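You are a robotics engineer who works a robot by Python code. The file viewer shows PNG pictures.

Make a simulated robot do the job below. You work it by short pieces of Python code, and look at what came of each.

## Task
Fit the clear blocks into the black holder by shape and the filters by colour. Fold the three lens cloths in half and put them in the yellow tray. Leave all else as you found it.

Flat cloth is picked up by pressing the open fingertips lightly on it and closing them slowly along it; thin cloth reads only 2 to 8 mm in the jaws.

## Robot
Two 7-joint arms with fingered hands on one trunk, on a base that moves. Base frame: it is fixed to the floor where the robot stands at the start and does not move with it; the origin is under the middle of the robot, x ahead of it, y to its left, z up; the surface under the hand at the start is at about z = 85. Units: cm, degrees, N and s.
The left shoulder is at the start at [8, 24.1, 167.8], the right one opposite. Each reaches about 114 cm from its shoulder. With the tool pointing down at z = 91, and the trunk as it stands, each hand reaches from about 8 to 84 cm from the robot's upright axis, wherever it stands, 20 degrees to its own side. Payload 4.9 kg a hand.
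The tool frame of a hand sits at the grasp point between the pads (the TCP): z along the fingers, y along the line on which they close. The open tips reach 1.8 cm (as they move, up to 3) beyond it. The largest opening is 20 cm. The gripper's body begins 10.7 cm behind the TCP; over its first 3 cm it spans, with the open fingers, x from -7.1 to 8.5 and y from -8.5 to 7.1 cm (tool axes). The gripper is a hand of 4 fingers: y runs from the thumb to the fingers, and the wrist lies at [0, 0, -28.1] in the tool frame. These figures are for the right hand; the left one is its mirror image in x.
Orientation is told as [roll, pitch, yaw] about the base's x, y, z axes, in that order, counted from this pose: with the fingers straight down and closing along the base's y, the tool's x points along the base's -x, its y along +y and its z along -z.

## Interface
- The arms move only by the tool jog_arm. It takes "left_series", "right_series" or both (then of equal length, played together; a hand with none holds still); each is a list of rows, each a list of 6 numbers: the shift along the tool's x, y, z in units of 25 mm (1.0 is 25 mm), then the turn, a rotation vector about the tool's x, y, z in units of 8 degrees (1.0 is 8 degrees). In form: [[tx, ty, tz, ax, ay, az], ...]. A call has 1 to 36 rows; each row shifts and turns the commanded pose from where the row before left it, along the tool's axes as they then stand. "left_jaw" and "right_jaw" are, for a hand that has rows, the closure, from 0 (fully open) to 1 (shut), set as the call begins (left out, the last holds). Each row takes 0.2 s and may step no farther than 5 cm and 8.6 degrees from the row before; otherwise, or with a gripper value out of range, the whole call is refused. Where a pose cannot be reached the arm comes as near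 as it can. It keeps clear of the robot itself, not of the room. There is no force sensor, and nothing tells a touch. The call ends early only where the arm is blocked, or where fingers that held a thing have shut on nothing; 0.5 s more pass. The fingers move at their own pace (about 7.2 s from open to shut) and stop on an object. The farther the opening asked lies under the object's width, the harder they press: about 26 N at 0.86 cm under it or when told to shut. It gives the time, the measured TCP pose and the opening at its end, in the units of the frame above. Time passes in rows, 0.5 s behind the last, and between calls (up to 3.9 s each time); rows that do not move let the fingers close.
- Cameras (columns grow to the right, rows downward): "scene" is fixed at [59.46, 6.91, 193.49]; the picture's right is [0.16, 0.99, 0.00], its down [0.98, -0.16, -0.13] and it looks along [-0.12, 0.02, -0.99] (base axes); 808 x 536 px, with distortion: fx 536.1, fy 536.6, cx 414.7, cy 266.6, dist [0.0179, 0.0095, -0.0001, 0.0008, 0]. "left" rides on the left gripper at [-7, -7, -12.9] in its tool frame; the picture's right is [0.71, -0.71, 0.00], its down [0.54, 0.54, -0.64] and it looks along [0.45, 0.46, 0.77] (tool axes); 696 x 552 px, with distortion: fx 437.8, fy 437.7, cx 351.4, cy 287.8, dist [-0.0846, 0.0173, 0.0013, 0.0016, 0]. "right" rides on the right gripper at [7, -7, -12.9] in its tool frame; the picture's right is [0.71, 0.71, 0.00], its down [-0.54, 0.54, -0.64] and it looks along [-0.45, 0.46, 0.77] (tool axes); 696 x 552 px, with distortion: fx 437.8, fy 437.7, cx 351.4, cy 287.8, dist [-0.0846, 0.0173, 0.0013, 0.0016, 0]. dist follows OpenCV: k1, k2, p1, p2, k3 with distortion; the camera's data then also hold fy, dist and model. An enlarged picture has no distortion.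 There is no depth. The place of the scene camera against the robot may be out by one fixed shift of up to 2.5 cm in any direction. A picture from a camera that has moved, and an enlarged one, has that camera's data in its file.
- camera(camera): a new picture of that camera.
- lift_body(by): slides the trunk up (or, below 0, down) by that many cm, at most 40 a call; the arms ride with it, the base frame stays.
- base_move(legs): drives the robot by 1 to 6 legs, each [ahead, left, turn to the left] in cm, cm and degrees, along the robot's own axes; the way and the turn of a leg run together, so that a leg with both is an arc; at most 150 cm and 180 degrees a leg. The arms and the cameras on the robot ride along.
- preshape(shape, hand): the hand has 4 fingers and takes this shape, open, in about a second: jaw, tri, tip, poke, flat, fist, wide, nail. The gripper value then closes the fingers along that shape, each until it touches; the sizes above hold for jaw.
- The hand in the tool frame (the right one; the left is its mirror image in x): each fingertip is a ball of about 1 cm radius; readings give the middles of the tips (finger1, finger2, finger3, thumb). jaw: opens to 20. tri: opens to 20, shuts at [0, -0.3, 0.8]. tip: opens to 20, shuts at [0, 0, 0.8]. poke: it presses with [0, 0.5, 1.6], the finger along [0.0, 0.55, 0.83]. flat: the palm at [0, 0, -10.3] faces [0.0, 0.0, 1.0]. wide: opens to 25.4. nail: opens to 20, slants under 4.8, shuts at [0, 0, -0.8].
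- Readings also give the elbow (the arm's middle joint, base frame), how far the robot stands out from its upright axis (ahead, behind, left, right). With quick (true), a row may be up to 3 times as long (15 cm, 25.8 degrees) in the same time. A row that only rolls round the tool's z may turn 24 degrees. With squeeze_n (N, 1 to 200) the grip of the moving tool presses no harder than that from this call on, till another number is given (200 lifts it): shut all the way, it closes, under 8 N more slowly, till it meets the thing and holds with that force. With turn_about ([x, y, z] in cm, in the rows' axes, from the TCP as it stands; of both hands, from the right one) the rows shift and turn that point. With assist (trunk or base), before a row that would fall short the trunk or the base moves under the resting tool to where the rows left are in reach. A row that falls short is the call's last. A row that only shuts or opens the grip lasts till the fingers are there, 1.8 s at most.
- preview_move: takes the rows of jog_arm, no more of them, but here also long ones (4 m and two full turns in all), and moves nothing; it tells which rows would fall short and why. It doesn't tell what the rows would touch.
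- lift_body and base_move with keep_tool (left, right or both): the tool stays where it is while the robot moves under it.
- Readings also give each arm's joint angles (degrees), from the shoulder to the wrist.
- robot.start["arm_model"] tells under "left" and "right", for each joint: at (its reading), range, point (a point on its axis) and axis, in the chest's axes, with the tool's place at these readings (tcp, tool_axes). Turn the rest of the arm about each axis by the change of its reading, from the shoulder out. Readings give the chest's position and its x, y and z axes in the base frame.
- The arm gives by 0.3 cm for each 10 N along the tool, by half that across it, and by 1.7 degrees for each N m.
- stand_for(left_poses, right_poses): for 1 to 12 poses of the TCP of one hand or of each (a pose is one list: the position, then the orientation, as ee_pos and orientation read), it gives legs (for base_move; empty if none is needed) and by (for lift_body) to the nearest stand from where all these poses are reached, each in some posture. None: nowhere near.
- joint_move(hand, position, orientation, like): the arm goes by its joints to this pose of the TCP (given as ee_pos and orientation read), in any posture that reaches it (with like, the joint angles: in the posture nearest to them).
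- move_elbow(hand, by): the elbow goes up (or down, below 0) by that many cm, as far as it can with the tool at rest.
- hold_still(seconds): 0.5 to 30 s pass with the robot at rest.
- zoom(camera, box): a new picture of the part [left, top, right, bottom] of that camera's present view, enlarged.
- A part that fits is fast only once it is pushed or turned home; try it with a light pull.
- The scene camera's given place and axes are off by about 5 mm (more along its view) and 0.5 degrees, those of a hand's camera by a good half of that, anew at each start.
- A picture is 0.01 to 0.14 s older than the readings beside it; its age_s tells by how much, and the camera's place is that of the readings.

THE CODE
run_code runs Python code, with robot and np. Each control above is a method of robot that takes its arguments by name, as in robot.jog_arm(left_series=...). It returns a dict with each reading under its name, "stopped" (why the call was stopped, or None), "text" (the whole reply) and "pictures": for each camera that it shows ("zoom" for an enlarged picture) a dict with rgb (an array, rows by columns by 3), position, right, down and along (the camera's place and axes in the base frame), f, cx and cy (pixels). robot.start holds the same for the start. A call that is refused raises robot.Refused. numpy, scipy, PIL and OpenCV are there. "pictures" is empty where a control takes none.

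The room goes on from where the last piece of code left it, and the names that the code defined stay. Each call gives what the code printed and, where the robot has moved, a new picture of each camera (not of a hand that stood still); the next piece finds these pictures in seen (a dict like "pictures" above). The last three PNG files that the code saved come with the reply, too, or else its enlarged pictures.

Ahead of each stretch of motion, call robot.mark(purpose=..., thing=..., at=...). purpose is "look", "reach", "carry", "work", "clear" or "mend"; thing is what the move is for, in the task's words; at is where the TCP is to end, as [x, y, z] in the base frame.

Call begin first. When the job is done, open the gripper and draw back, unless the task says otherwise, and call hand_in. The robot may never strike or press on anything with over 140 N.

Request:
begin()

```text
The code runs in /workdir/runs/start0.
t: 0.0
left_ee_pos: [57.79, 33.67, 109.02]
left_orientation: [0.0, 0.1, 0.0]
left_finger_gap: 20.0
left_shape: jaw
left_fingertips: [[-11.02, -0.06, 0.84], [0.01, 11.01, 0.86], [11.06, 0.02, 0.87], [0.04, -10.97, 0.79]]
left_joint angles: [-52.0, 44.1, 96.3, 105.5, -44.0, -96.7, 36.8]
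left_elbow: [30.2, 2.4, 135.4]
right_ee_pos: [62.43, -9.79, 108.99]
right_orientation: [0.0, 0.0, 0.0]
right_finger_gap: 20.0
right_shape: jaw
right_fingertips: [[10.8, 0.0, 0.8], [0.0, 10.9, 0.76], [-10.88, 0.04, 0.83], [0.07, -11.0, 0.86]]
right_joint angles: [39.7, 41.5, -84.9, 96.4, 41.6, -98.0, -39.2]
right_elbow: [33.6, -40.0, 134.5]
trunk travel left (down, up): [-69.6, 14.4]
robot x, y, heading: [-0.36, -0.06, -0.1]
stands out: [74.0, 30.0, 46.0, 49.0]
chest position: [0.71, -0.11, 167.8]
chest axes: [[1.0, 0.0, -0.0042], [0.0, 1.0, 0.0006], [0.0042, -0.0006, 1.0]]
at 0 s; pictures: scene, right, left
```

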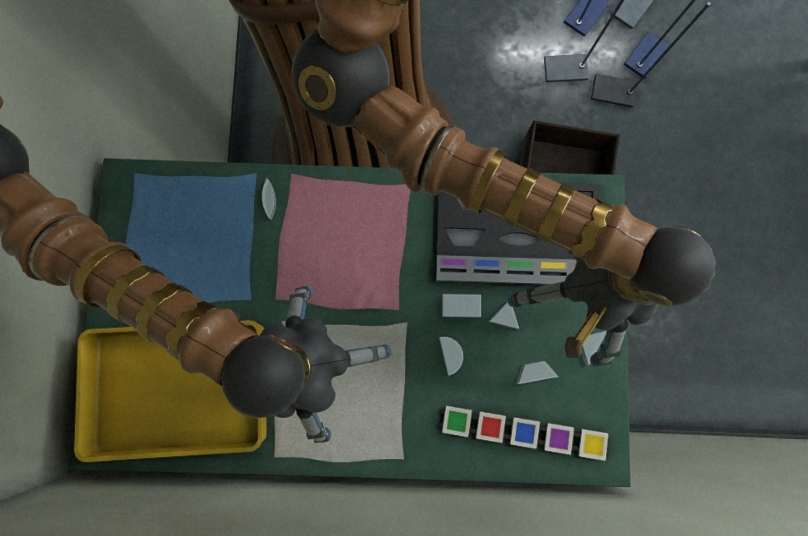

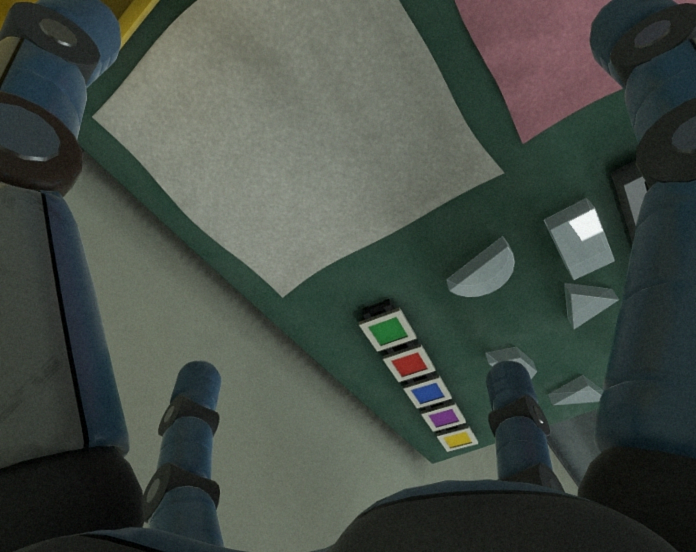

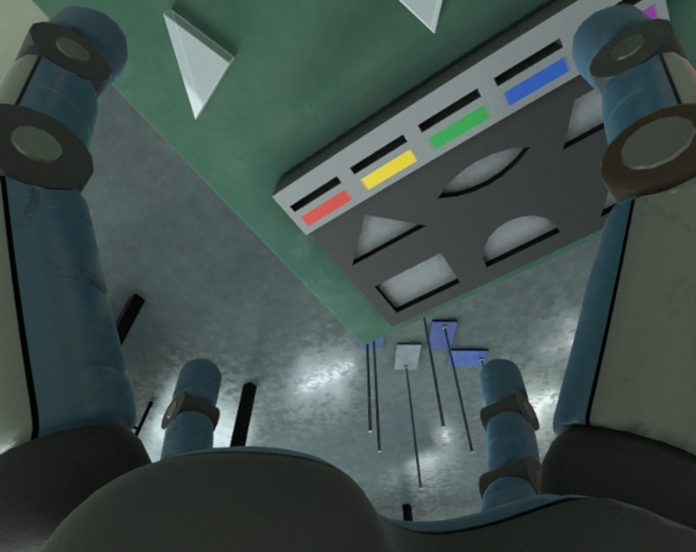

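```python
import json
print(robot.start.keys())
print(json.dumps(robot.start["arm_model"],default=str))
for k,v in robot.start['pictures'].items():
    print(k,{a:(b if a!='rgb' else b.shape) for a,b in v.items()})
z=robot.zoom(camera='scene',box=[420,160,660,320])
print({a:(b if a!='rgb' else b.shape) for a,b in z['pictures']['zoom'].items()})
z2=robot.zoom(camera='scene',box=[420,280,660,480])
z3=robot.zoom(camera='scene',box=[60,140,430,480])
```

```text
dict_keys(['stopped', 'text', 't', 'left_ee_pos', 'left_orientation', 'left_finger_gap', 'left_shape', 'left_fingertips', 'left_joint angles', 'left_elbow', 'right_ee_pos', 'right_orientation', 'right_finger_gap', 'right_shape', 'right_fingertips', 'right_joint angles', 'right_elbow', 'trunk travel left (down, up)', 'robot x, y, heading', 'stands out', 'chest position', 'chest axes', 'pictures', 'arm_model'])
{"left": {"at": [-52.04, 44.05, 96.25, 105.49, -43.97, -96.73, 36.81], "range": [[-107.0, 107.0], [-66.0, 124.0], [-147.0, 147.0], [2.0, 147.0], [-164.0, 164.0], [-115.0, 115.0], [-172.0, 172.0]], "point": [[7.24, 24.2, 11.06], [7.29, 24.2, 0.03], [13.07, 16.84, -9.58], [29.6, 2.45, -32.31], [39.98, 11.51, -33.66], [56.66, 33.83, -30.26], [56.71, 33.83, -37.26]], "axis": [[-0.0042, 0.0006, 1.0], [-0.7884, -0.6151, -0.003], [-0.4308, 0.5487, 0.7165], [0.5224, -0.4958, 0.6937], [-0.5941, -0.7952, -0.1209], [0.8006, -0.5991, 0.0063], [-0.0074, 0.0007, 1.0]], "slides": [false, false, false, false, false, false, false], "tcp": [56.86, 33.81, -58.33], "tool_axes": [[-1.0, 0.0001, -0.0074], [0.0001, 1.0, -0.0007], [0.0074, -0.0007, -1.0]]}, "right": {"at": [39.66, 41.45, -84.92, 96.41, 41.62, -98.03, -39.21], "range": [[-107.0, 107.0], [-66.0, 124.0], [-147.0, 147.0], [2.0, 147.0], [-164.0, 164.0], [-115.0, 115.0], [-172.0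, 172.0]], "point": [[7.24, -23.98, 11.09], [7.29, -23.99, 0.06], [14.17, -29.67, -9.96], [33.06, -39.91, -33.09], [43.75, -31.18, -34.24], [61.29, -9.64, -30.19], [61.34, -9.65, -37.19]], "axis": [[0.0042, -0.0006, -1.0], [-0.6383, -0.7698, -0.0022], [0.5128, -0.423, -0.7471], [0.5154, -0.5442, 0.6619], [0.625, 0.7672, 0.1441], [0.7747, -0.6323, 0.0063], [0.0076, -0.0005, -1.0]], "slides": [false, false, false, false, false, false, false], "tcp": [61.51, -9.66, -58.26], "tool_axes": [[-1.0, 0.0001, -0.0076], [0.0001, 1.0, -0.0005], [0.0076, -0.0005, -1.0]]}}
scene {'position': array([ 59.46,   6.91, 193.49]), 'right': array([0.1565, 0.9877, 0.    ]), 'down': array([ 0.9798, -0.1552, -0.126 ]), 'along': array([-0.1245,  0.0197, -0.992 ]), 'f': 536.1, 'cx': 414.7, 'cy': 266.6, 'fy': 536.6, 'dist': array([ 0.0179,  0.0095, -0.0001,  0.0008,  0.    ]), 'model': 'radial', 'age_s': 0.062, 'rgb': (536, 808, 3)}
right {'position': array([ 55.33, -16.85, 121.93]), 'right': array([-0.7078,  0.7064,  0.0019]), 'down': array([0.542 , 0.5414, 0.6428]), 'along': array([ 0.453 ,  0.456 , -0.7661]), 'f': 437.8, 'cx': 351.4, 'cy': 287.8, 'fy': 437.7, 'dist': array([-0.0846,  0.0173,  0.0013,  0.0016,  0.    ]), 'model': 'radial', 'age_s': 0.035, 'rgb': (552, 696, 3)}
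left {'position': array([ 64.74,  26.69, 121.96]), 'right': array([-7.064e-01, -7.079e-01,  2.000e-04]), 'down': array([-0.5411,  0.5402,  0.6445]), 'along': array([-0.4563,  0.4551, -0.7646]), 'f': 437.8, 'cx': 351.4, 'cy': 287.8, 'fy': 437.7, 'dist': array([-0.0846,  0.0173,  0.0013,  0.0016,  0.    ]), 'model': 'radial', 'age_s': 0.042, 'rgb': (552, 696, 3)}
{'position': array([ 59.46,   6.91, 193.49]), 'right': array([0.1565, 0.9877, 0.    ]), 'down': array([ 0.9798, -0.1552, -0.126 ]), 'along': array([-0.1245,  0.0197, -0.992 ]), 'f': 1808.2, 'cx': -16.4, 'cy': 358.8, 'age_s': 0.062, 'rgb': (539, 808, 3)}
at 0 s; pictures: 002_zoom.png, 003_zoom.png, 004_zoom.png
```

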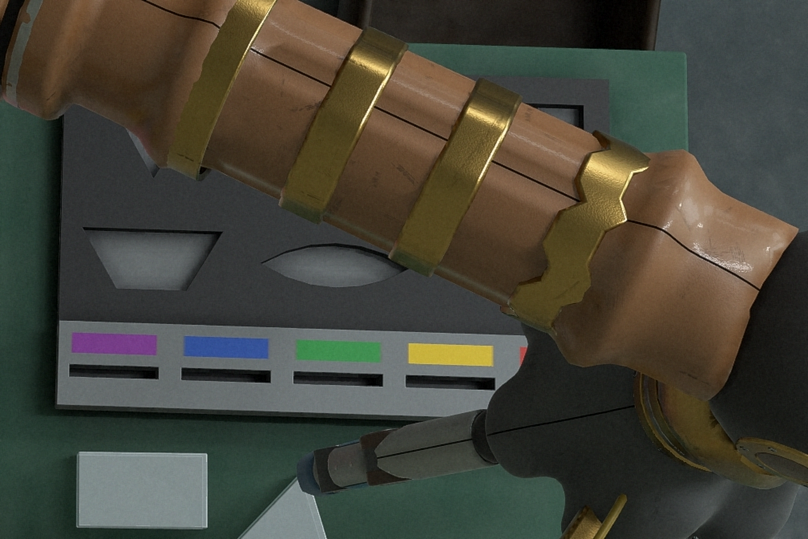

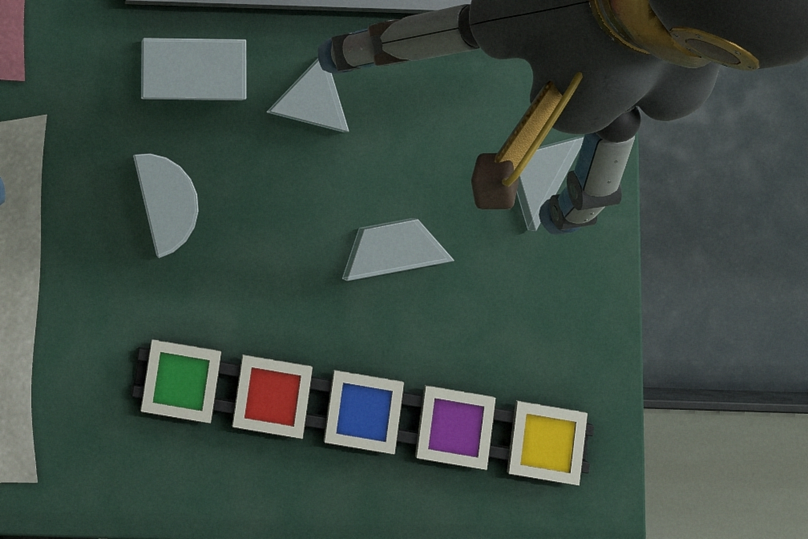

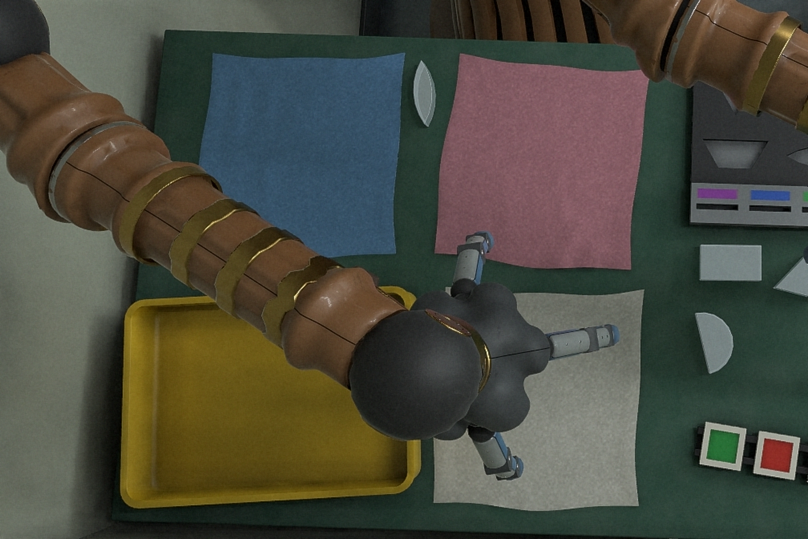

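```python
import cv2
from PIL import Image
from scipy.spatial.transform import Rotation as Rot
def ray(p,u,v):
    fy=p.get('fy',p['f'])
    if 'dist' in p and p['dist'] is not None:
        K=np.array([[p['f'],0,p['cx']],[0,fy,p['cy']],[0,0,1]])
        x,y=cv2.undistortPoints(np.array([[[u,v]]],float),K,np.array(p['dist'],float))[0,0]
    else:
        x,y=(u-p['cx'])/p['f'],(v-p['cy'])/fy
    d=x*np.array(p['right'])+y*np.array(p['down'])+np.array(p['along'])
    return np.array(p['position'],float),d/np.linalg.norm(d)
def onz(p,u,v,z):
    o,d=ray(p,u,v); return o+d*(z-o[2])/d[2]
def proj(p,P):
    P=np.atleast_2d(P)-np.array(p['position'])
    X=np.stack([P@p['right'],P@p['down'],P@p['along']],1)
    K=np.array([[p['f'],0,p['cx']],[0,p.get('fy',p['f']),p['cy']],[0,0,1]])
    return cv2.projectPoints(X,np.zeros(3),np.zeros(3),K,np.array(p.get('dist',np.zeros(5)),float))[0][:,0]
def tri(*obs):
    A=np.zeros((3,3));b=np.zeros(3);rs=[]
    for p,u,v in obs:
        o,d=ray(p,u,v);M=np.eye(3)-np.outer(d,d);A+=M;b+=M@o;rs.append((o,M))
    X=np.linalg.solve(A,b)
    return X,[float(np.linalg.norm(M@(X-o))) for o,M in rs]
def Z(cam,box):
    return robot.zoom(camera=cam,box=box)['pictures']['zoom']
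np.set_printoptions(precision=2,suppress=True,linewidth=160)
S0=robot.start['pictures']
zr1=Z('right',[330,280,510,470])
zr2=Z('right',[430,170,650,420])
zl1=Z('left',[260,0,680,340])
```

```text
at 0 s; pictures: 005_zoom.png, 006_zoom.png, 007_zoom.png
```

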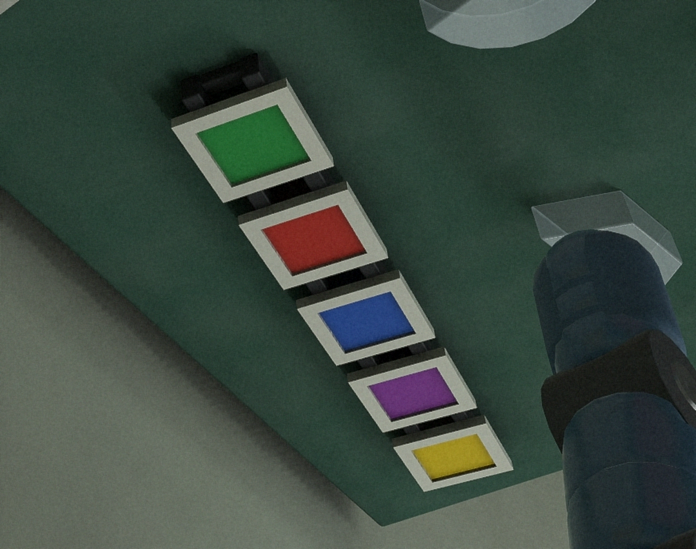

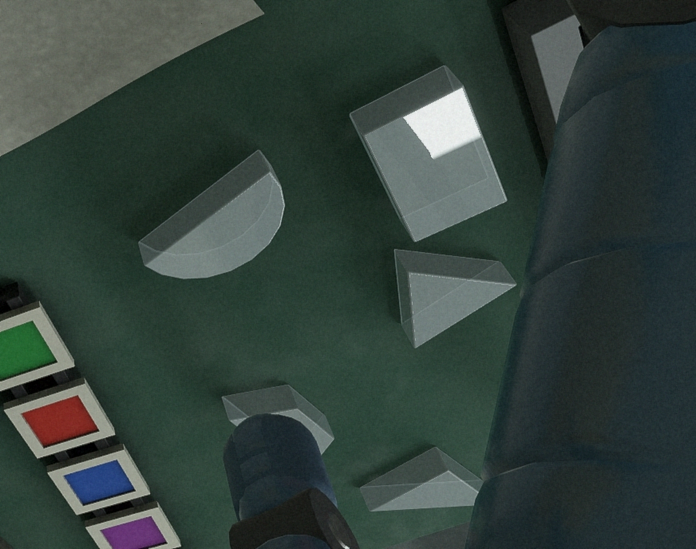

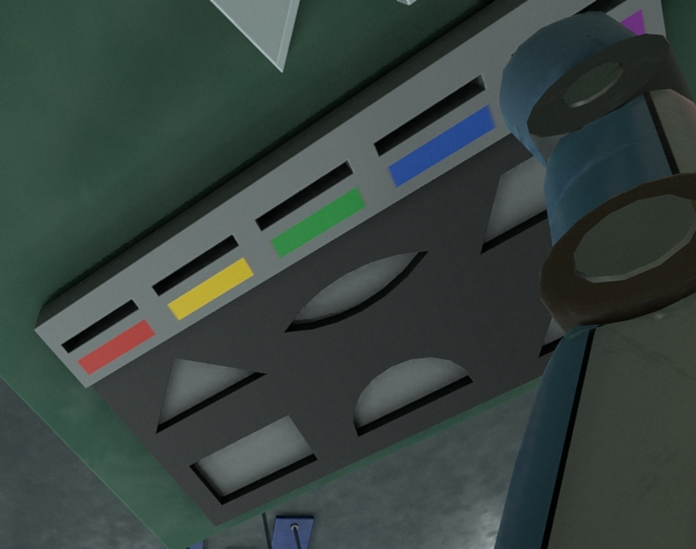

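```python
import os,pickle
from scipy.ndimage import map_coordinates,gaussian_filter
def refine_poly(p,pts,w=6,closed=True,trim=0.15,sig=1.0,skip=()):
    im=gaussian_filter(p['rgb'].astype(float),(sig,sig,0))
    pts=np.array(pts,float);n=len(pts);lines=[]
    for i in range(n if closed else n-1):
        a,b=pts[i],pts[(i+1)%n];L=np.linalg.norm(b-a);t=(b-a)/L;nn=np.array([-t[1],t[0]])
        if i in skip: lines.append((a,t));continue
        ss=np.linspace(trim*L,(1-trim)*L,max(8,int(L/2)));oo=np.arange(-w,w+.01,.25)
        P=a+ss[:,None,None]*t+oo[None,:,None]*nn
        V=np.stack([map_coordinates(im[...,c],[P[...,1],P[...,0]],order=1,mode='nearest') for c in range(3)],-1)
        V=gaussian_filter(V,(1.5,0,0))
        G=np.linalg.norm(np.gradient(V,axis=1),axis=-1);G=gaussian_filter(G,(0,2))
        o=oo[G.argmax(1)];wt=np.ones(len(ss))
        for _ in range(8):
            c=np.polyfit(ss,o,1,w=wt);r=o-np.polyval(c,ss);wt=1/np.sqrt(1+(r/0.4)**2)
        a2=a+c[1]*nn;t2=t+c[0]*nn;lines.append((a2,t2/np.linalg.norm(t2)))
    out=[]
    for i in range(n):
        if not closed and i in(0,n-1):
            a,t=lines[0 if i==0 else -1];out.append(a+t*((pts[i]-a)@t));continue
        (a,t),(b,s)=lines[i-1],lines[i]
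        k=np.linalg.solve(np.stack([t,-s],1),b-a);out.append(a+k[0]*t)
    return np.array(out)
def save(p,name,polys=(),scale=1,gain=1):
    im=np.clip((p['rgb'] if isinstance(p,dict) else p).astype(float)*gain,0,255).astype(np.uint8)
    im=cv2.resize(im,None,fx=scale,fy=scale,interpolation=cv2.INTER_CUBIC)
    for q in polys:
        q=(np.array(q)+.5)*scale-.5
        cv2.polylines(im,[np.round(q*16).astype(np.int32)],True,(255,0,0),1,cv2.LINE_AA,4)
    Image.fromarray(im).save(name)
zs_a=Z('scene',[430,205,580,305])
zs_b=Z('scene',[430,285,580,385])
zs_c=Z('scene',[432,372,622,482])
for n,p in [('a',zs_a),('b',zs_b),('c',zs_c)]: save(p,f'zs_{n}.png',gain=1.3)
print([ (p['f'],p['rgb'].shape) for p in (zs_a,zs_b,zs_c)])
```

```text
[(2892.6, (539, 808, 3)), (2892.6, (539, 808, 3)), (2289.7, (539, 808, 3))]
at 0 s; pictures: zs_a.png, zs_b.png, zs_c.png
```

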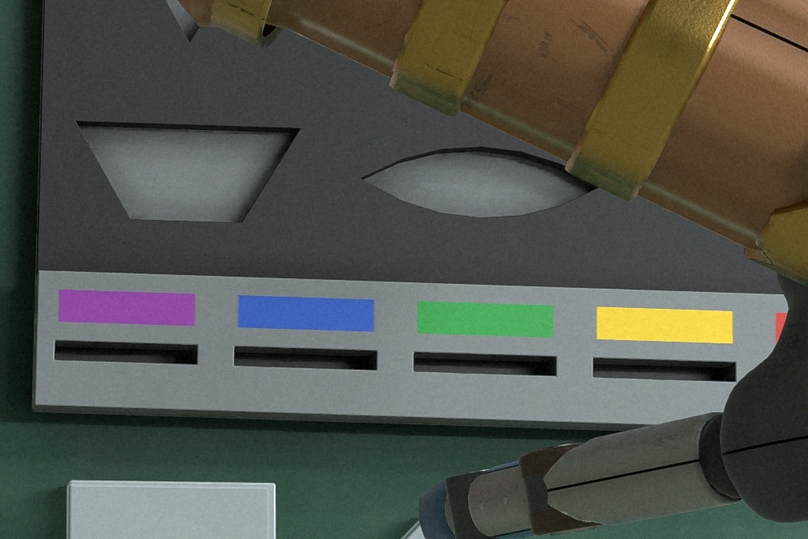

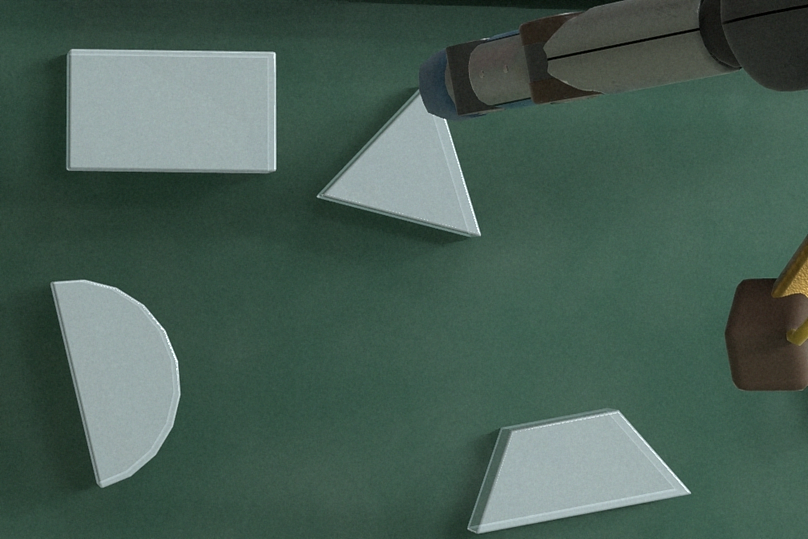

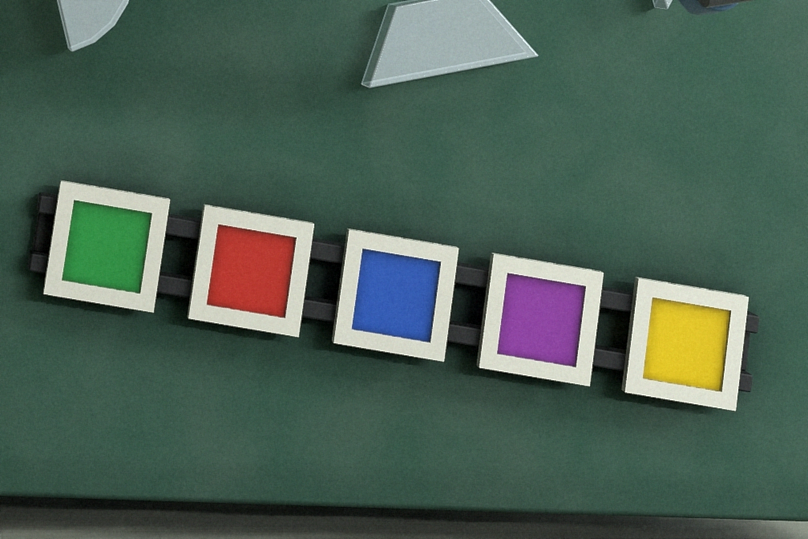

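```python
zl_a=Z('left',[265,95,445,240])
zl_b=Z('left',[405,20,585,165])
zl_c=Z('left',[345,135,575,320])
for n,p in [('a',zl_a),('b',zl_b),('c',zl_c)]: save(p,f'zl_{n}.png',gain=1.5)
```

```text
at 0 s; pictures: zl_a.png, zl_b.png, zl_c.png
```

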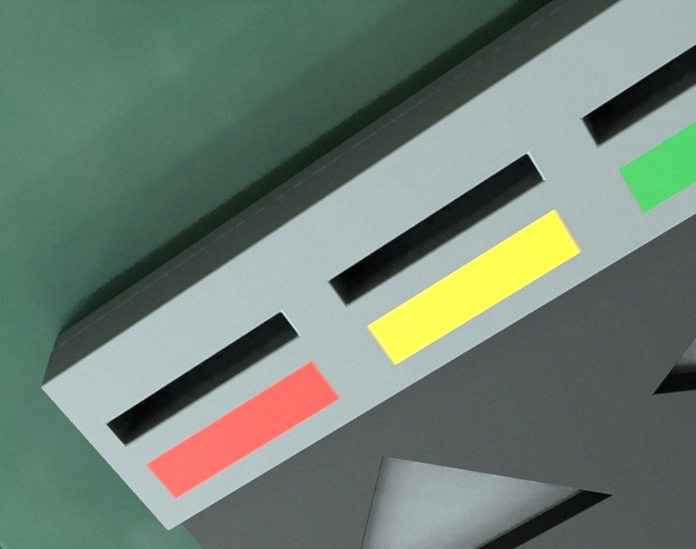

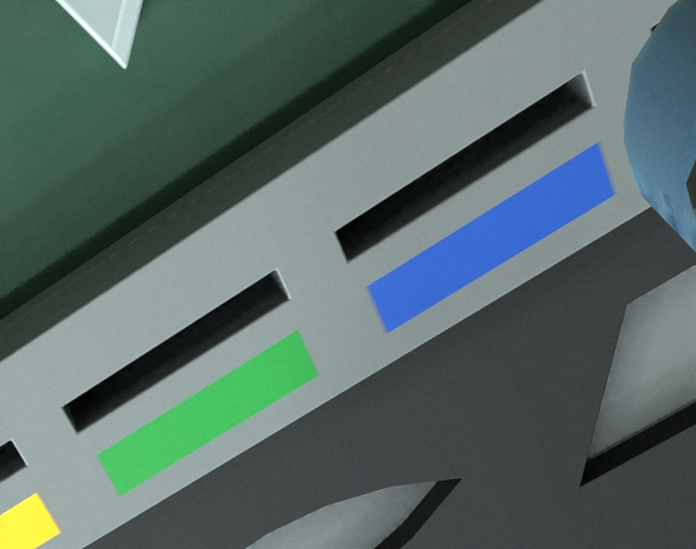

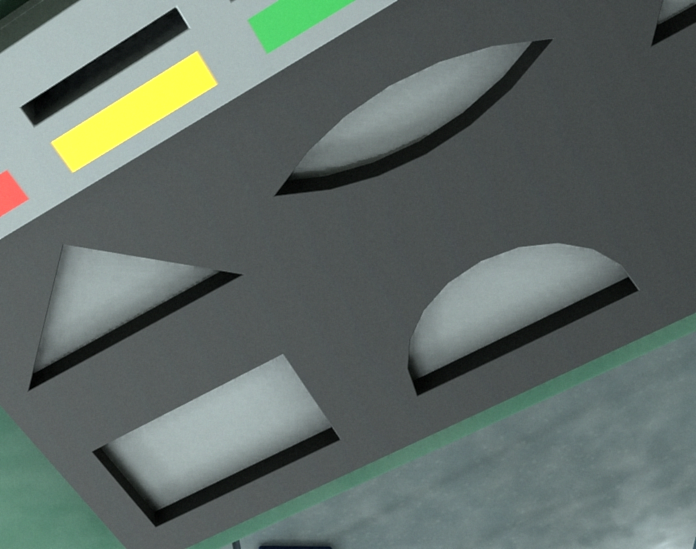

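```python
zr_a=Z('right',[340,292,460,388])
zr_b=Z('right',[385,370,505,466])
zr_c=Z('right',[440,190,630,340])
for n,p in [('a',zr_a),('b',zr_b),('c',zr_c)]: save(p,f'zr_{n}.png',gain=1.7)
```

```text
at 0 s; pictures: zr_a.png, zr_b.png, zr_c.png
```

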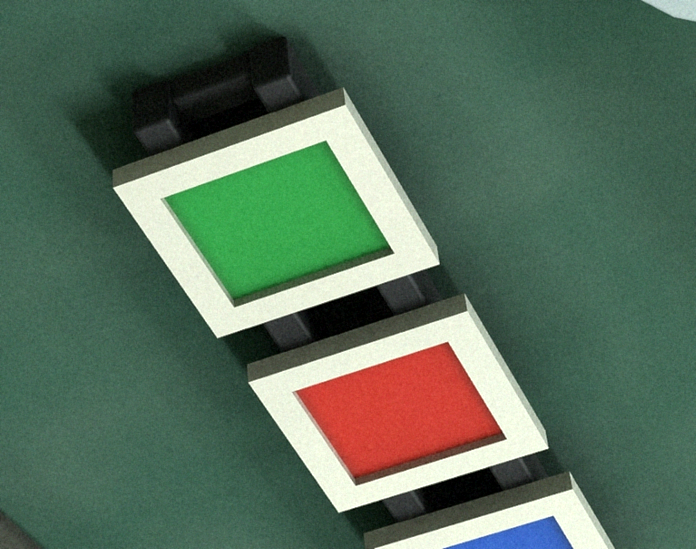

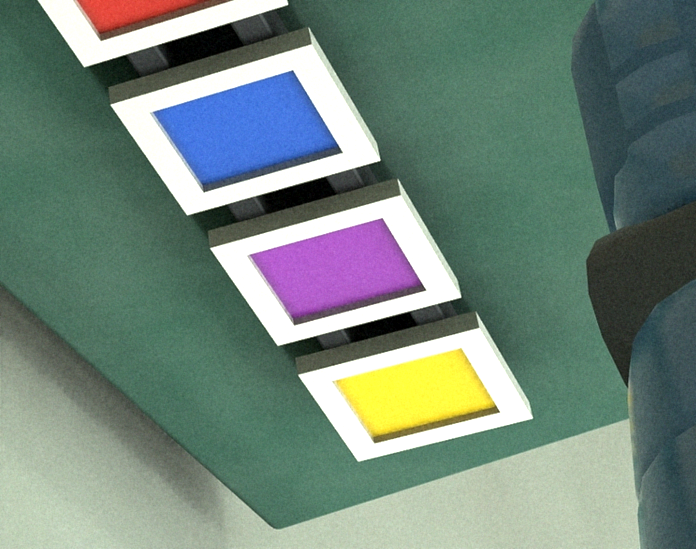

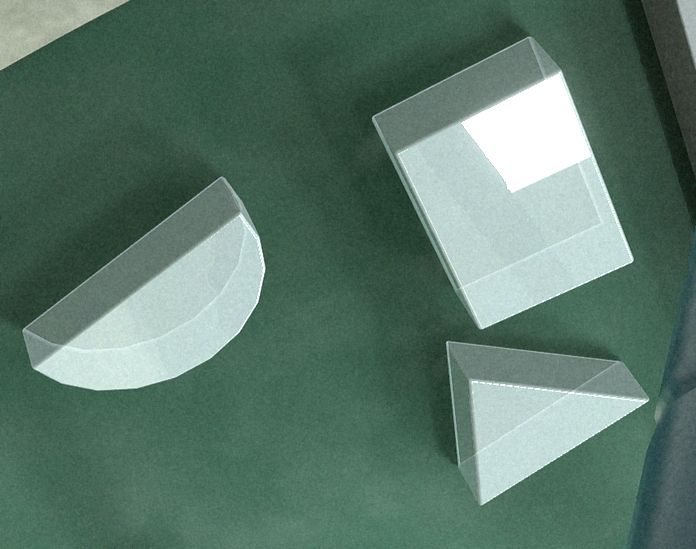

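```python
from scipy.optimize import least_squares
OBS=[]  # (cam, pic, name, u, v, sigma_px)
PLANE={}
def addpoly(cam,p,name,pts,plane,refine=True,w=4,sig=None,idx=None):
    q=refine_poly(p,pts,w=w) if refine else np.array(pts,float)
    d=np.abs(q-np.array(pts)).max()
    if d>4: print('warn',name,cam,d)
    for i,(u,v) in enumerate(q):
        n=f'{name}{i if idx is None else idx[i]}';PLANE[n]=plane
        OBS.append((cam,{k:v_ for k,v_ in p.items() if k!='rgb'},n,u,v,sig or (0.6 if refine else 1.5)))
    return q
F={'g':[(61,181),(170,198),(154,312),(44,295)],'r':[(205,205),(314,222),(299,337),(188,319)],'b':[(349,229),(459,247),(444,361),(333,344)],'p':[(493,253),(604,271),(590,386),(478,368)],'y':[(638,277),(749,295),(736,410),(624,392)]}
for k,v in F.items(): addpoly('scene',zs_c,'F'+k,v,'ftop',sig=1.0)
addpoly('right',zr_a,'Fg',[(345,106),(439,264),(218,338),(113,188)],'ftop',False)
addpoly('right',zr_a,'Fr',[(467,312),(547,448),(339,513),(248,382)],'ftop',False)
addpoly('right',zr_b,'Fb',[(310,46),(380,161),(189,215),(111,105)],'ftop',False)
addpoly('right',zr_b,'Fp',[(399,197),(461,297),(278,346),(210,247)],'ftop',False)
addpoly('right',zr_b,'Fy',[(477,329),(532,418),(358,461),(297,375)],'ftop',False)
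addpoly('scene',zs_a,'Lp',[(59,289),(195,294),(195,326),(59,321)],'htop')
addpoly('scene',zs_a,'Lb',[(239,295),(374,300),(374,332),(238,327)],'htop')
addpoly('scene',zs_a,'Lg',[(417,301),(553,305),(553,338),(417,333)],'htop')
addpoly('scene',zs_a,'Ly',[(597,307),(733,311),(733,344),(597,339)],'htop')
addpoly('left',zl_b,'Lb',[(614,194),(387,333),(368,287),(599,142)],'htop')
addpoly('left',zl_b,'Lg',[(318,374),(120,495),(98,455),(298,330)],'htop')
addpoly('left',zl_a,'Ly',[(580,251),(395,365),(368,326),(556,209)],'htop')
addpoly('left',zl_a,'Lr',[(339,398),(175,498),(148,465),(313,361)],'htop')
addpoly('scene',zs_a,'Sp',[(55,340),(198,345),(198,364),(55,360)],'htop',w=3)
addpoly('scene',zs_a,'Sb',[(235,346),(377,351),(377,370),(235,365)],'htop',w=3)
addpoly('scene',zs_a,'Sg',[(414,352),(556,356),(556,376),(414,371)],'htop',w=3)
addpoly('scene',zs_a,'Sy',[(594,357),(736,362),(736,382),(594,377)],'htop',w=3)
addpoly('left',zl_b,'Sb',[(595,106),(347,262),(334,232),(585,70)],'htop',False)
addpoly('left',zl_b,'Sg',[(290,298),(77,434),(62,407),(277,268)],'htop',False)
addpoly('left',zl_a,'Sy',[(545,180),(346,306),(329,281),(529,152)],'htop',False)
addpoly('left',zl_a,'Sr',[(299,335),(125,446),(107,424),(282,311)],'htop',False)
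addpoly('scene',zs_b,'Brect',[(71,50),(275,52),(276,171),(70,170)],'btop',False)
addpoly('right',zr_c,'Brect',[(561,71),(633,261),(481,329),(398,153)],'btop',False)
addpoly('right',zr_c,'brect',[(530,37),(601,222),(459,288),(373,118)],'table',False)
addpoly('scene',zs_b,'Beq',[(481,236),(321,196)],'btop',False,idx=[1,2])
addpoly('right',zr_c,'Beq',[(649,400),(481,505),(471,380)],'btop',False)
addpoly('right',zr_c,'beq',[(622,361),(459,466),(447,342)],'table',False)
addpoly('scene',zs_b,'Bsemi',[(54,282),(102,487)],'btop',False)
addpoly('right',zr_c,'Bsemi',[(241,213),(35,370)],'btop',False)
addpoly('right',zr_c,'bsemi',[(222,177),(23,330)],'table',False)
addpoly('scene',zs_a,'Plens',[(361,178)],'ptop',False)
addpoly('left',zl_c,'Plens',[(553,39),(274,196)],'ptop',False)
addpoly('scene',zs_a,'Ptrap',[(76,121),(301,128),(242,222),(130,219)],'ptop',False)
addpoly('left',zl_b,'Ptrap',[(580,487),(627,305)],'ptop',False,idx=[1,2])
CAL={c:np.zeros(6) for c in('scene','left','right')}
def corr(p,c):
    # c: rotvec (rad) and shift (cm), both in the camera's own axes
    R=np.stack([p['right'],p['down'],p['along']],1).astype(float)
    U,_,Vt=np.linalg.svd(R);R=U@Vt
    R2=R@Rot.from_rotvec(c[:3]).as_matrix()
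    q=dict(p);q['position']=np.array(p['position'])+R@c[3:];q['right'],q['down'],q['along']=R2.T
    return q
def C(cam,p): return corr(p,CAL[cam])
PT={};ZP={'ftop':87.,'htop':87.,'btop':87.,'table':85.,'ptop':87.}
EXTRA=[]
def BA(verbose=True):
    global PT,ZP
    names=sorted({o[2] for o in OBS});ni={n:i for i,n in enumerate(names)};pl=list(ZP);pi={n:i for i,n in enumerate(pl)}
    for o in OBS:
        if o[2] not in PT: PT[o[2]]=onz(C(o[0],o[1]),o[3],o[4],ZP[PLANE[o[2]]])
    cams=['scene','left','right']
    pre=[]
    for cam,p,n,u,v,s in OBS:
        R=np.stack([p['right'],p['down'],p['along']],1).astype(float);U,_,Vt=np.linalg.svd(R);R=U@Vt
        o,d=ray(dict(p,right=R[:,0],down=R[:,1],along=R[:,2]),u,v);d=R.T@d
        pre.append((cams.index(cam),R,o,d[:2]/d[2],ni[n],pi[PLANE[n]],s/p['f']))
    ci=np.array([a[0] for a in pre]);Rs=np.array([a[1] for a in pre]);Os=np.array([a[2] for a in pre]);uv=np.array([a[3] for a in pre]);ii=np.array([a[4] for a in pre]);zi=np.array([a[5] for a in pre]);sg=np.array([a[6] for a in pre])
    x0=np.concatenate([CAL[c] for c in cams]+[[ZP[k] for k in pl]]+[PT[n][:2] for n in names])
    pr=np.array([np.radians(.4)]*3+[1.3]*3+([np.radians(.2)]*3+[.2]*3)*2)
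    def f(x):
        c=x[:18].reshape(3,6);z=x[18:18+len(pl)];xy=x[18+len(pl):].reshape(-1,2)
        P=np.c_[xy[ii],z[zi]]-Os
        X=np.einsum('nij,ni->nj',Rs,P)-c[ci,3:]
        X=np.einsum('nij,ni->nj',Rot.from_rotvec(c[:,:3]).as_matrix()[ci],X)
        r=(X[:,:2]/X[:,2:]-uv)/sg[:,None]
        ex=[]
        for n in names:
            if n[0]=='b' and 'B'+n[1:] in ni: ex+=list((xy[ni[n]]-xy[ni['B'+n[1:]]])/0.02)
        for e in EXTRA: ex+=list(e(c,dict(zip(pl,z)),lambda n:xy[ni[n]]))
        return np.concatenate([r.ravel(),x[:18]/pr,ex,(z-np.array([ZP[k] for k in pl]))/10])
    s=least_squares(f,x0,loss='soft_l1',f_scale=2.,x_scale='jac');x=s.x
    for i,c in enumerate(cams): CAL[c]=x[6*i:6*i+6]
    ZP=dict(zip(pl,x[18:18+len(pl)]))
    for n in names: PT[n]=np.r_[x[18+len(pl):].reshape(-1,2)[ni[n]],ZP[PLANE[n]]]
    r=s.fun[:2*len(OBS)].reshape(-1,2)
    cov=np.linalg.inv(s.jac.T@s.jac);sd=np.sqrt(np.diag(cov))
    if verbose:
        print('rms',np.sqrt((r**2).mean()),'worst',[(OBS[i][0],OBS[i][2],r[i].round(1).tolist()) for i in np.argsort(-np.abs(r).max(1))[:5]])
        for i,c in enumerate(cams): print(c,np.degrees(CAL[c][:3]),CAL[c][3:],'sd',np.degrees(sd[6*i:6*i+3]),sd[6*i+3:6*i+6])
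        print({k:(round(v,2),round(sd[18+pi[k]],2)) for k,v in ZP.items()})
    return r
BA()
def quad(n,k=4):
    q=np.array([PT[f'{n}{i}'] for i in range(k)]);e=np.roll(q,-1,0)-q
    print(n,q.mean(0),np.linalg.norm(e,axis=1),np.degrees(np.arctan2(e[:,1],e[:,0])))
    return q
for n in ['Fg','Fr','Fb','Fp','Fy','Sp','Sb','Sg','Sy','Sr','Brect','Ptrap']: quad(n)
quad('Beq',3)
```

```text
rms 0.426264227760052 worst [('scene', 'Beq2', [1.7, -0.8]), ('scene', 'Brect3', [0.4, -1.6]), ('right', 'brect2', [-0.9, 1.4]), ('scene', 'Fp0', [0.1, 1.2]), ('scene', 'Fb0', [0.2, 1.2])]
scene [ 0.1  -0.07 -0.1 ] [-0.24  1.04 -0.17] sd [0.33 0.31 0.14] [0.59 0.61 0.5 ]
left [ 0.01 -0.02  0.08] [0. 0. 0.] sd [0.18 0.18 0.14] [0.19 0.18 0.19]
right [-0.14  0.07 -0.01] [ 0.02 -0.   -0.  ] sd [0.11 0.13 0.14] [0.17 0.19 0.19]
{'ftop': (np.float64(86.77), np.float64(0.37)), 'htop': (np.float64(86.8), np.float64(0.37)), 'btop': (np.float64(86.91), np.float64(0.36)), 'table': (np.float64(85.04), np.float64(0.38)), 'ptop': (np.float64(85.9), np.float64(0.39))}
Fg [77.87 11.93 86.77] [5.01 5.02 5.03 5.02] [  71.88  -18.05 -108.12  161.7 ]
Fr [79.94 18.2  86.77] [5.01 5.02 5.05 5.03] [  71.71  -17.87 -108.14  161.63]
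Fb [82.   24.51 86.77] [5.03 5.01 5.03 5.  ] [  72.11  -18.12 -107.97  161.86]
Fp [84.07 30.78 86.77] [5.01 5.04 5.05 5.  ] [  72.17  -17.99 -108.25  161.49]
Fy [86.14 37.05 86.77] [5.01 5.03 5.02 5.02] [  72.18  -18.18 -107.97  161.75]
Sp [48.8  16.04 86.8 ] [5.31 0.74 5.3  0.74] [  79.33  -10.89 -100.7   169.43]
Sb [50.05 22.59 86.8 ] [5.33 0.73 5.33 0.75] [  79.24  -11.15 -100.57  169.06]
Sg [51.29 29.14 86.8 ] [5.32 0.74 5.31 0.75] [  79.26  -10.97 -100.62  169.25]
Sy [52.53 35.67 86.8 ] [5.31 0.74 5.31 0.75] [  79.18  -11.38 -100.73  168.09]
Sr [53.77 42.2  86.8 ] [5.31 0.73 5.31 0.73] [  79.41  -12.69 -100.67  167.51]
Brect [55.99 16.57 86.91] [7.48 4.28 7.5  4.32] [ 80.28  -9.28 -99.44 170.55]
Ptrap [42.33 19.53 85.9 ] [8.51 4.26 4.22 4.26] [  79.24  -41.14 -100.54 -160.78]
Beq [59.52 24.91 86.91] [5.9  5.9  5.89] [   6.84 -113.3   126.78]
at 0 s; pictures: none, as the robot has not moved
```

```python
sc=C('scene',S0['scene'])
for n,(u,v,z) in dict(t_nr=(104,158,85),t_nl=(626,175,85),t_fl=(630,487,85),t_fr=(69,472,85),wall1=(640,431,0),wall2=(800,437,0),wallr1=(230,160,0),wallr2=(238,20,0),
   tray1=(77,328,89),tray2=(265,321,89),tray3=(266,452,89),tray4=(77,462,89),
   bl1=(134,174,85),bl2=(257,173,85),bl3=(251,300,85),pk1=(291,175,85),pk2=(410,185,85),pk3=(399,309,85),pk4=(276,300,85),wh2=(407,323,85),wh3=(403,459,85),wh4=(275,457,85)).items():
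    print(n,onz(sc,u,v,z))
zs_d=Z('scene',[235,165,305,235]);zl_d=Z('left',[140,0,280,130]);zs_e=Z('scene',[560,310,640,390])
save(zs_d,'a.png',gain=1.3);save(zl_d,'b.png',gain=1.2);save(zs_e,'c.png',gain=1.3)
```

```text
t_nr [ 14.12 -51.86  85.  ]
t_nl [34.49 54.86 85.  ]
t_fl [95.25 42.85 85.  ]
t_fr [ 75.68 -63.4   85.  ]
wall1 [104.87  78.66   0.  ]
wall2 [114.75 132.02   0.  ]
wallr1 [-14.39 -51.68   0.  ]
wallr2 [-69.07 -42.24  -0.  ]
tray1 [ 48.84 -57.58  89.  ]
tray2 [ 53.15 -21.84  89.  ]
tray3 [ 77.45 -24.53  89.  ]
tray4 [ 73.59 -59.27  89.  ]
bl1 [ 18.46 -46.08  85.  ]
bl2 [ 22.12 -20.9   85.  ]
bl3 [ 48.23 -25.22  85.  ]
pk1 [ 23.63 -13.96  85.  ]
pk2 [29.58 10.23 85.  ]
pk3 [54.67  4.09 85.  ]
pk4 [ 49.01 -20.23  85.  ]
wh2 [57.69  5.25 85.  ]
wh3 [83.55  0.46 85.  ]
wh4 [ 79.3 -24.1  85. ]
at 0 s; pictures: a.png, b.png, c.png
```

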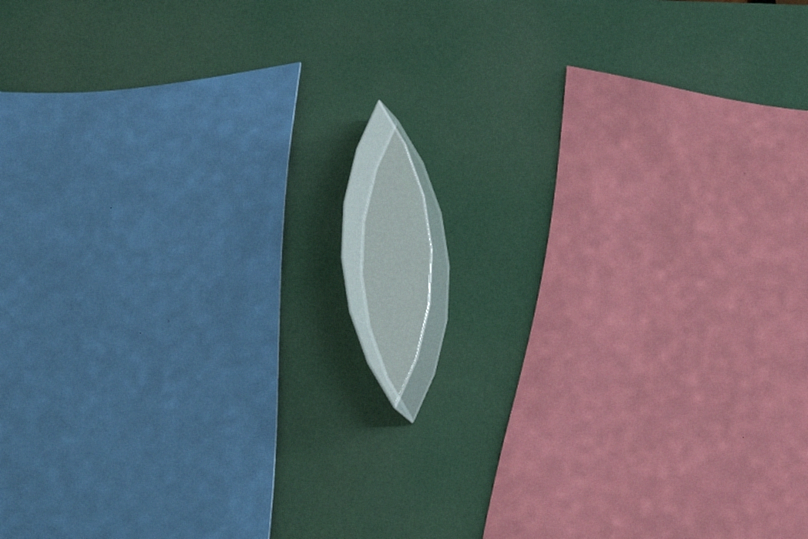

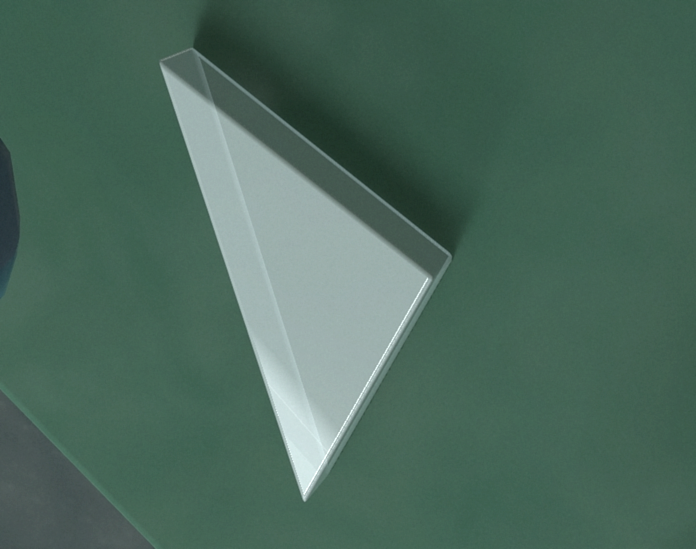

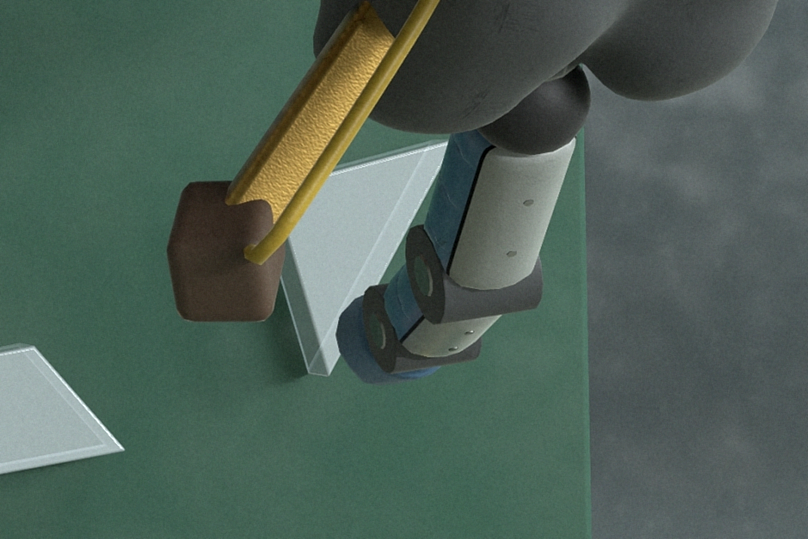

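```python
addpoly('left',zl_d,'Brt',[(160,63),(431,280),(304,501)],'btop',False)
addpoly('left',zl_d,'brt',[(192,48),(452,257),(327,462)],'table',False)
addpoly('scene',zs_e,'Brt',[(329,376)],'btop',False)
addpoly('scene',zs_e,'brt',[(308,373)],'table',False)
addpoly('scene',zs_b,'Btrap',[(477,533),(691,493),(619,411),(511,430)],'btop',False)
addpoly('scene',zs_d,'Blens',[(379,100),(396,407)],'btop',False)
addpoly('scene',zs_d,'blens',[(396,121),(413,423)],'table',False)
addpoly('left',zl_c,'Prt',[(243,274),(28,391),(63,243)],'ptop',False)
addpoly('left',zl_c,'Prect',[(340,440),(156,527),(92,451),(283,353)],'ptop',False)
addpoly('left',zl_c,'Psemi',[(638,291),(417,396)],'ptop',False)
addpoly('scene',zs_a,'Peq',[(190,41)],'ptop',False,idx=[2])
BA()
for n,k in [('Brt',3),('Prt',3),('Btrap',4),('Ptrap',4),('Brect',4),('Prect',4),('Blens',2),('Plens',2),('Bsemi',2),('Psemi',2),('Beq',3)]: print(quad(n,k)[:,:2].tolist())
print(PT['Peq2'])
R0=np.diag([-1.,1,-1])
def RM(o): return Rot.from_euler('xyz',o,degrees=True).as_matrix()@R0
def ORI(R): return Rot.from_matrix(R@R0).as_euler('xyz',degrees=True)
def Ry(yaw): return RM([0,0,yaw])
ST=dict(robot.start)
def upd(r):
    for k,v in r.items():
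        if k not in('pictures',): ST[k]=v
    return r
def pose(h): return np.array(ST[h+'_ee_pos'],float),RM(ST[h+'_orientation'])
print(pose('left'))
print(robot.stand_for(left_poses=[[86,37,88,0,0,72],[78,12,88,0,0,72],[49,16,91,0,0,-10],[33,22,88,0,0,79],[38,42,88,0,0,79]])['text'])
```

```text
rms 0.46878197531777915 worst [('left', 'brt2', [0.2, 3.0]), ('left', 'Brt2', [-0.2, -2.7]), ('scene', 'Brect3', [0.4, -1.8]), ('scene', 'Beq2', [1.7, -0.9]), ('right', 'brect2', [-0.9, 1.4])]
scene [ 0.36  0.03 -0.14] [-0.34  1.49 -0.29] sd [0.3  0.29 0.14] [0.57 0.56 0.52]
left [-0.08 -0.14  0.04] [ 0.01  0.13 -0.14] sd [0.17 0.17 0.14] [0.19 0.18 0.19]
right [-0.12  0.09 -0.03] [ 0.02 -0.13  0.15] sd [0.1  0.13 0.14] [0.17 0.2  0.19]
{'ftop': (np.float64(86.42), np.float64(0.35)), 'htop': (np.float64(86.95), np.float64(0.38)), 'btop': (np.float64(86.55), np.float64(0.34)), 'table': (np.float64(84.67), np.float64(0.35)), 'ptop': (np.float64(86.04), np.float64(0.4))}
Brt [67.55 40.77 86.55] [5.57 5.41 7.76] [-174.81   95.05  -39.06]
[[71.40721392542777, 39.30864498565356], [65.86046944001563, 38.80531323481718], [65.38383079184138, 44.19745344299193]]
Prt [45.89 41.57 86.04] [8.71 6.21 6.16] [  79.35  -55.65 -146.15]
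[[43.65190399797392, 37.57502666245156], [45.261563316063, 46.13256913727308], [48.76538121613578, 41.00526752176275]]
Btrap [71.02 29.03 86.55] [7.95 3.87 4.02 3.91] [  91.46 -148.21  -89.09  -28.78]
[[72.79978777906956, 25.09752621641982], [72.596887851056, 33.04001433894453], [69.30506173371408, 30.999498591144025], [69.36911118221569, 26.98235743476283]]
Ptrap [42.32 19.63 86.04] [8.51 4.27 4.22 4.27] [  79.29  -41.13 -100.5  -160.78]
[[39.712934247777426, 15.801994042800734], [41.294470021431316, 24.163821119870512], [44.510858068805035, 21.354641000251846], [43.742052561329615, 17.206913217202988]]
Brect [55.96 16.72 86.55] [7.52 4.3  7.53 4.34] [ 80.31  -9.28 -99.42 170.57]
[[53.19947871081116, 13.370089485515354], [54.46428599080719, 20.778960033035908], [58.70968037346536, 20.08560845806632], [57.47823151344257, 12.659148935478393]]
Prect [38.52 42.98 86.04] [7.91 4.73 7.95 4.75] [  79.22  -10.87 -100.57  168.63]
[[35.45525319349111, 39.55733581542072], [36.93458521577397, 47.323324101770524], [41.57514104764245, 46.432080752115496], [40.116733942590244, 38.619861658095054]]
Blens [ 28.18 -18.89  86.55] [8.41 8.41] [ -3.71 176.29]
[[23.987521787707152, -18.62265773047784], [32.37515881434433, -19.166362795390967]]
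Plens [44.39 30.57 86.04] [9.11 9.11] [  79.27 -100.73]
[[43.539667823764724, 26.09016072795832], [45.23662326105388, 35.043916553532966]]
Bsemi [65.31 11.66 86.55] [7.56 7.56] [   4.27 -175.73]
[[61.53688453864033, 11.381681227880678], [69.0803730662395, 11.945446600723749]]
Psemi [34.44 32.47 86.04] [7.94 7.94] [  79.21 -100.79]
[[33.692906465834234, 28.568300452913487], [35.1798781657154, 36.37210786310411]]
Beq [59.5  25.1  86.55] [5.93 5.93 5.92] [   6.85 -113.27  126.82]
[[56.355583883965245, 26.444269404459696], [62.244462246756896, 27.152127353561525], [59.902319979208954, 21.70588555698425]]
[37.32 20.58 86.04]
(array([ 57.79,  33.67, 109.02]), array([[-1.,  0., -0.],
       [ 0.,  1.,  0.],
       [ 0.,  0., -1.]]))
legs: [[22.5, 7.5, 0.0]]
by: -10.0
at 0 s; pictures: scene
```

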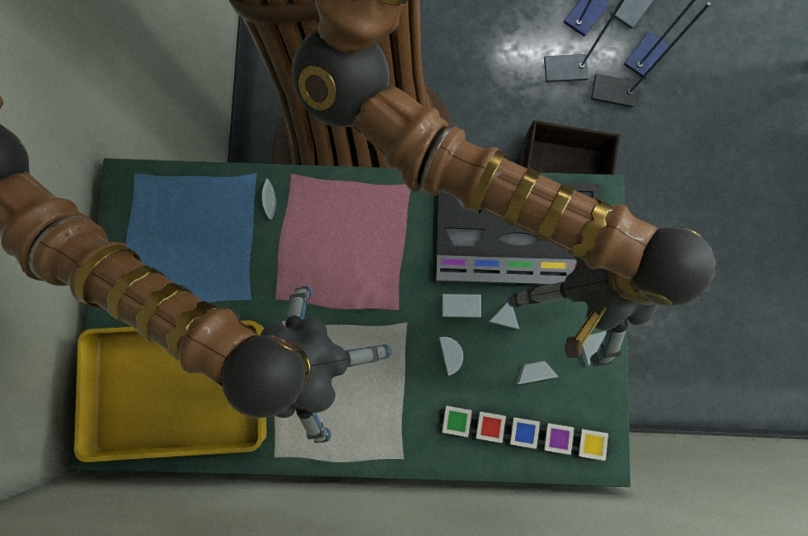

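```python
from scipy.interpolate import PchipInterpolator
def path(p0,R0_,wps,n=None,v=3.0,w=7.0,ease=True,nmin=2):
    """wps: list of (pos,R). Smooth path; returns list of poses per row."""
    P=[np.array(p0,float)]+[np.array(a,float) for a,_ in wps];Rs=[R0_]+[b for _,b in wps]
    E=np.degrees(np.unwrap(np.radians([ORI(R) for R in Rs]),axis=0))
    d=[max(np.linalg.norm(P[i+1]-P[i])/v,np.linalg.norm(E[i+1]-E[i])/w,1e-3) for i in range(len(wps))]
    s=np.r_[0,np.cumsum(d)]
    X=np.c_[np.array(P),E]
    if len(wps)==1: f=lambda t:X[0]+(X[1]-X[0])*(t/s[-1])[:,None]
    else: f=PchipInterpolator(s,X)
    N=n or max(nmin,int(np.ceil(s[-1]))+(2 if ease else 0))
    while True:
        sp=np.ones(N)
        if ease:
            k=np.arange(N);sp=np.minimum(1,np.minimum((k+1)/2.5,(N-k)/3.0))
        t=np.cumsum(sp)/sp.sum()*s[-1];Y=f(t)
        out=[(y[:3],RM(y[3:])) for y in Y]
        rw=rows(p0,R0_,out)
        if np.linalg.norm(rw[:,:3],axis=1).max()*2.5<4.9 and np.linalg.norm(rw[:,3:],axis=1).max()*8<8.5: return out
        N+=1
def rows(p,R,poses):
    out=[]
    for q,S in poses:
        out.append(np.r_[R.T@(q-p)/2.5,np.degrees(Rot.from_matrix(R.T@S).as_rotvec())/8]);p,R=q,S
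    return np.array(out)
CMD={h:pose(h) for h in('left','right')}
LOG=[]
def show(h):
    print(h,'t',ST['t'],'pos',ST[h+'_ee_pos'],'ori',ST[h+'_orientation'],'gap',ST[h+'_finger_gap'],'| cmd',CMD[h][0],ORI(CMD[h][1]),'\n  j',ST[h+'_joint angles'],'elbow',ST[h+'_elbow'],'tips',ST[h+'_fingertips'],'stopped',ST['stopped'])
def play(h,poses,gap=None,start=None,quiet=False,**kw):
    p,R=start or CMD[h]
    rw=rows(p,R,poses);r=None
    for i in range(0,len(rw),36):
        a={h+'_series':rw[i:i+36].tolist()}
        if gap is not None: a[h+'_jaw']=float(np.clip(1-gap/20,0,1))
        r=upd(robot.jog_arm(**a,**kw))
        if r['stopped']: CMD[h]=pose(h);break
    else: CMD[h]=poses[-1]
    LOG.append({k:v for k,v in r.items() if k!='pictures'})
    if not quiet: show(h)
    return r
def go(h,wps,gap=None,n=None,v=3.0,w=7.0,ease=True,pad=0,quiet=False,**kw):
    p,R=CMD[h];ps=path(p,R,wps,n=n,v=v,w=w,ease=ease)
    return play(h,ps+[ps[-1]]*pad,gap=gap,quiet=quiet,**kw)
def prev(h,wps,**kw):
    p,R=CMD[h];rw=rows(p,R,path(p,R,wps,**kw))
    print(len(rw),robot.preview_move(**{h+'_series':rw[:36].tolist()})['text'])
robot.mark(purpose='reach',thing='clear rectangular block',at=[56,16.7,94])
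r=upd(robot.preshape(shape='tip',hand='left'));print(r['text'])
prev('left',[([56,16.7,94],Ry(-9.6))])
```

```text
t: 0.9
left_ee_pos: [57.76, 33.72, 109.02]
left_orientation: [0.1, 0.1, 0.0]
left_finger_gap: 20.0
left_shape: tip
left_fingertips: [[-14.28, -0.07, -1.06], [0.01, 11.01, 0.86], [14.33, -0.04, -1.12], [0.04, -10.97, 0.79]]
left_joint angles: [-52.0, 44.0, 96.2, 105.5, -44.0, -96.8, 36.8]
left_elbow: [30.2, 2.4, 135.4]
right_ee_pos: [62.43, -9.78, 109.04]
right_orientation: [0.1, 0.1, 0.0]
right_finger_gap: 20.0
right_shape: jaw
right_fingertips: [[10.8, 0.0, 0.8], [0.0, 10.9, 0.76], [-10.88, 0.04, 0.83], [0.07, -11.0, 0.86]]
right_joint angles: [39.7, 41.5, -84.9, 96.4, 41.7, -98.1, -39.2]
right_elbow: [33.6, -40.0, 134.6]
trunk travel left (down, up): [-69.6, 14.4]
robot x, y, heading: [-0.36, -0.06, -0.1]
stands out: [74.0, 30.0, 46.0, 49.0]
chest position: [0.71, -0.1, 167.8]
chest axes: [[1.0, 0.0, -0.0042], [0.0, 1.0, 0.0006], [0.0042, -0.0006, 1.0]]
10 every row is in reach
left fingertips at the last pose, as now bent (base frame): [[70.0, 14.4, 95.2], [57.7, 27.6, 93.3], [41.8, 19.1, 95.1], [54.1, 5.9, 93.3]]
at 1 s; pictures: scene
```

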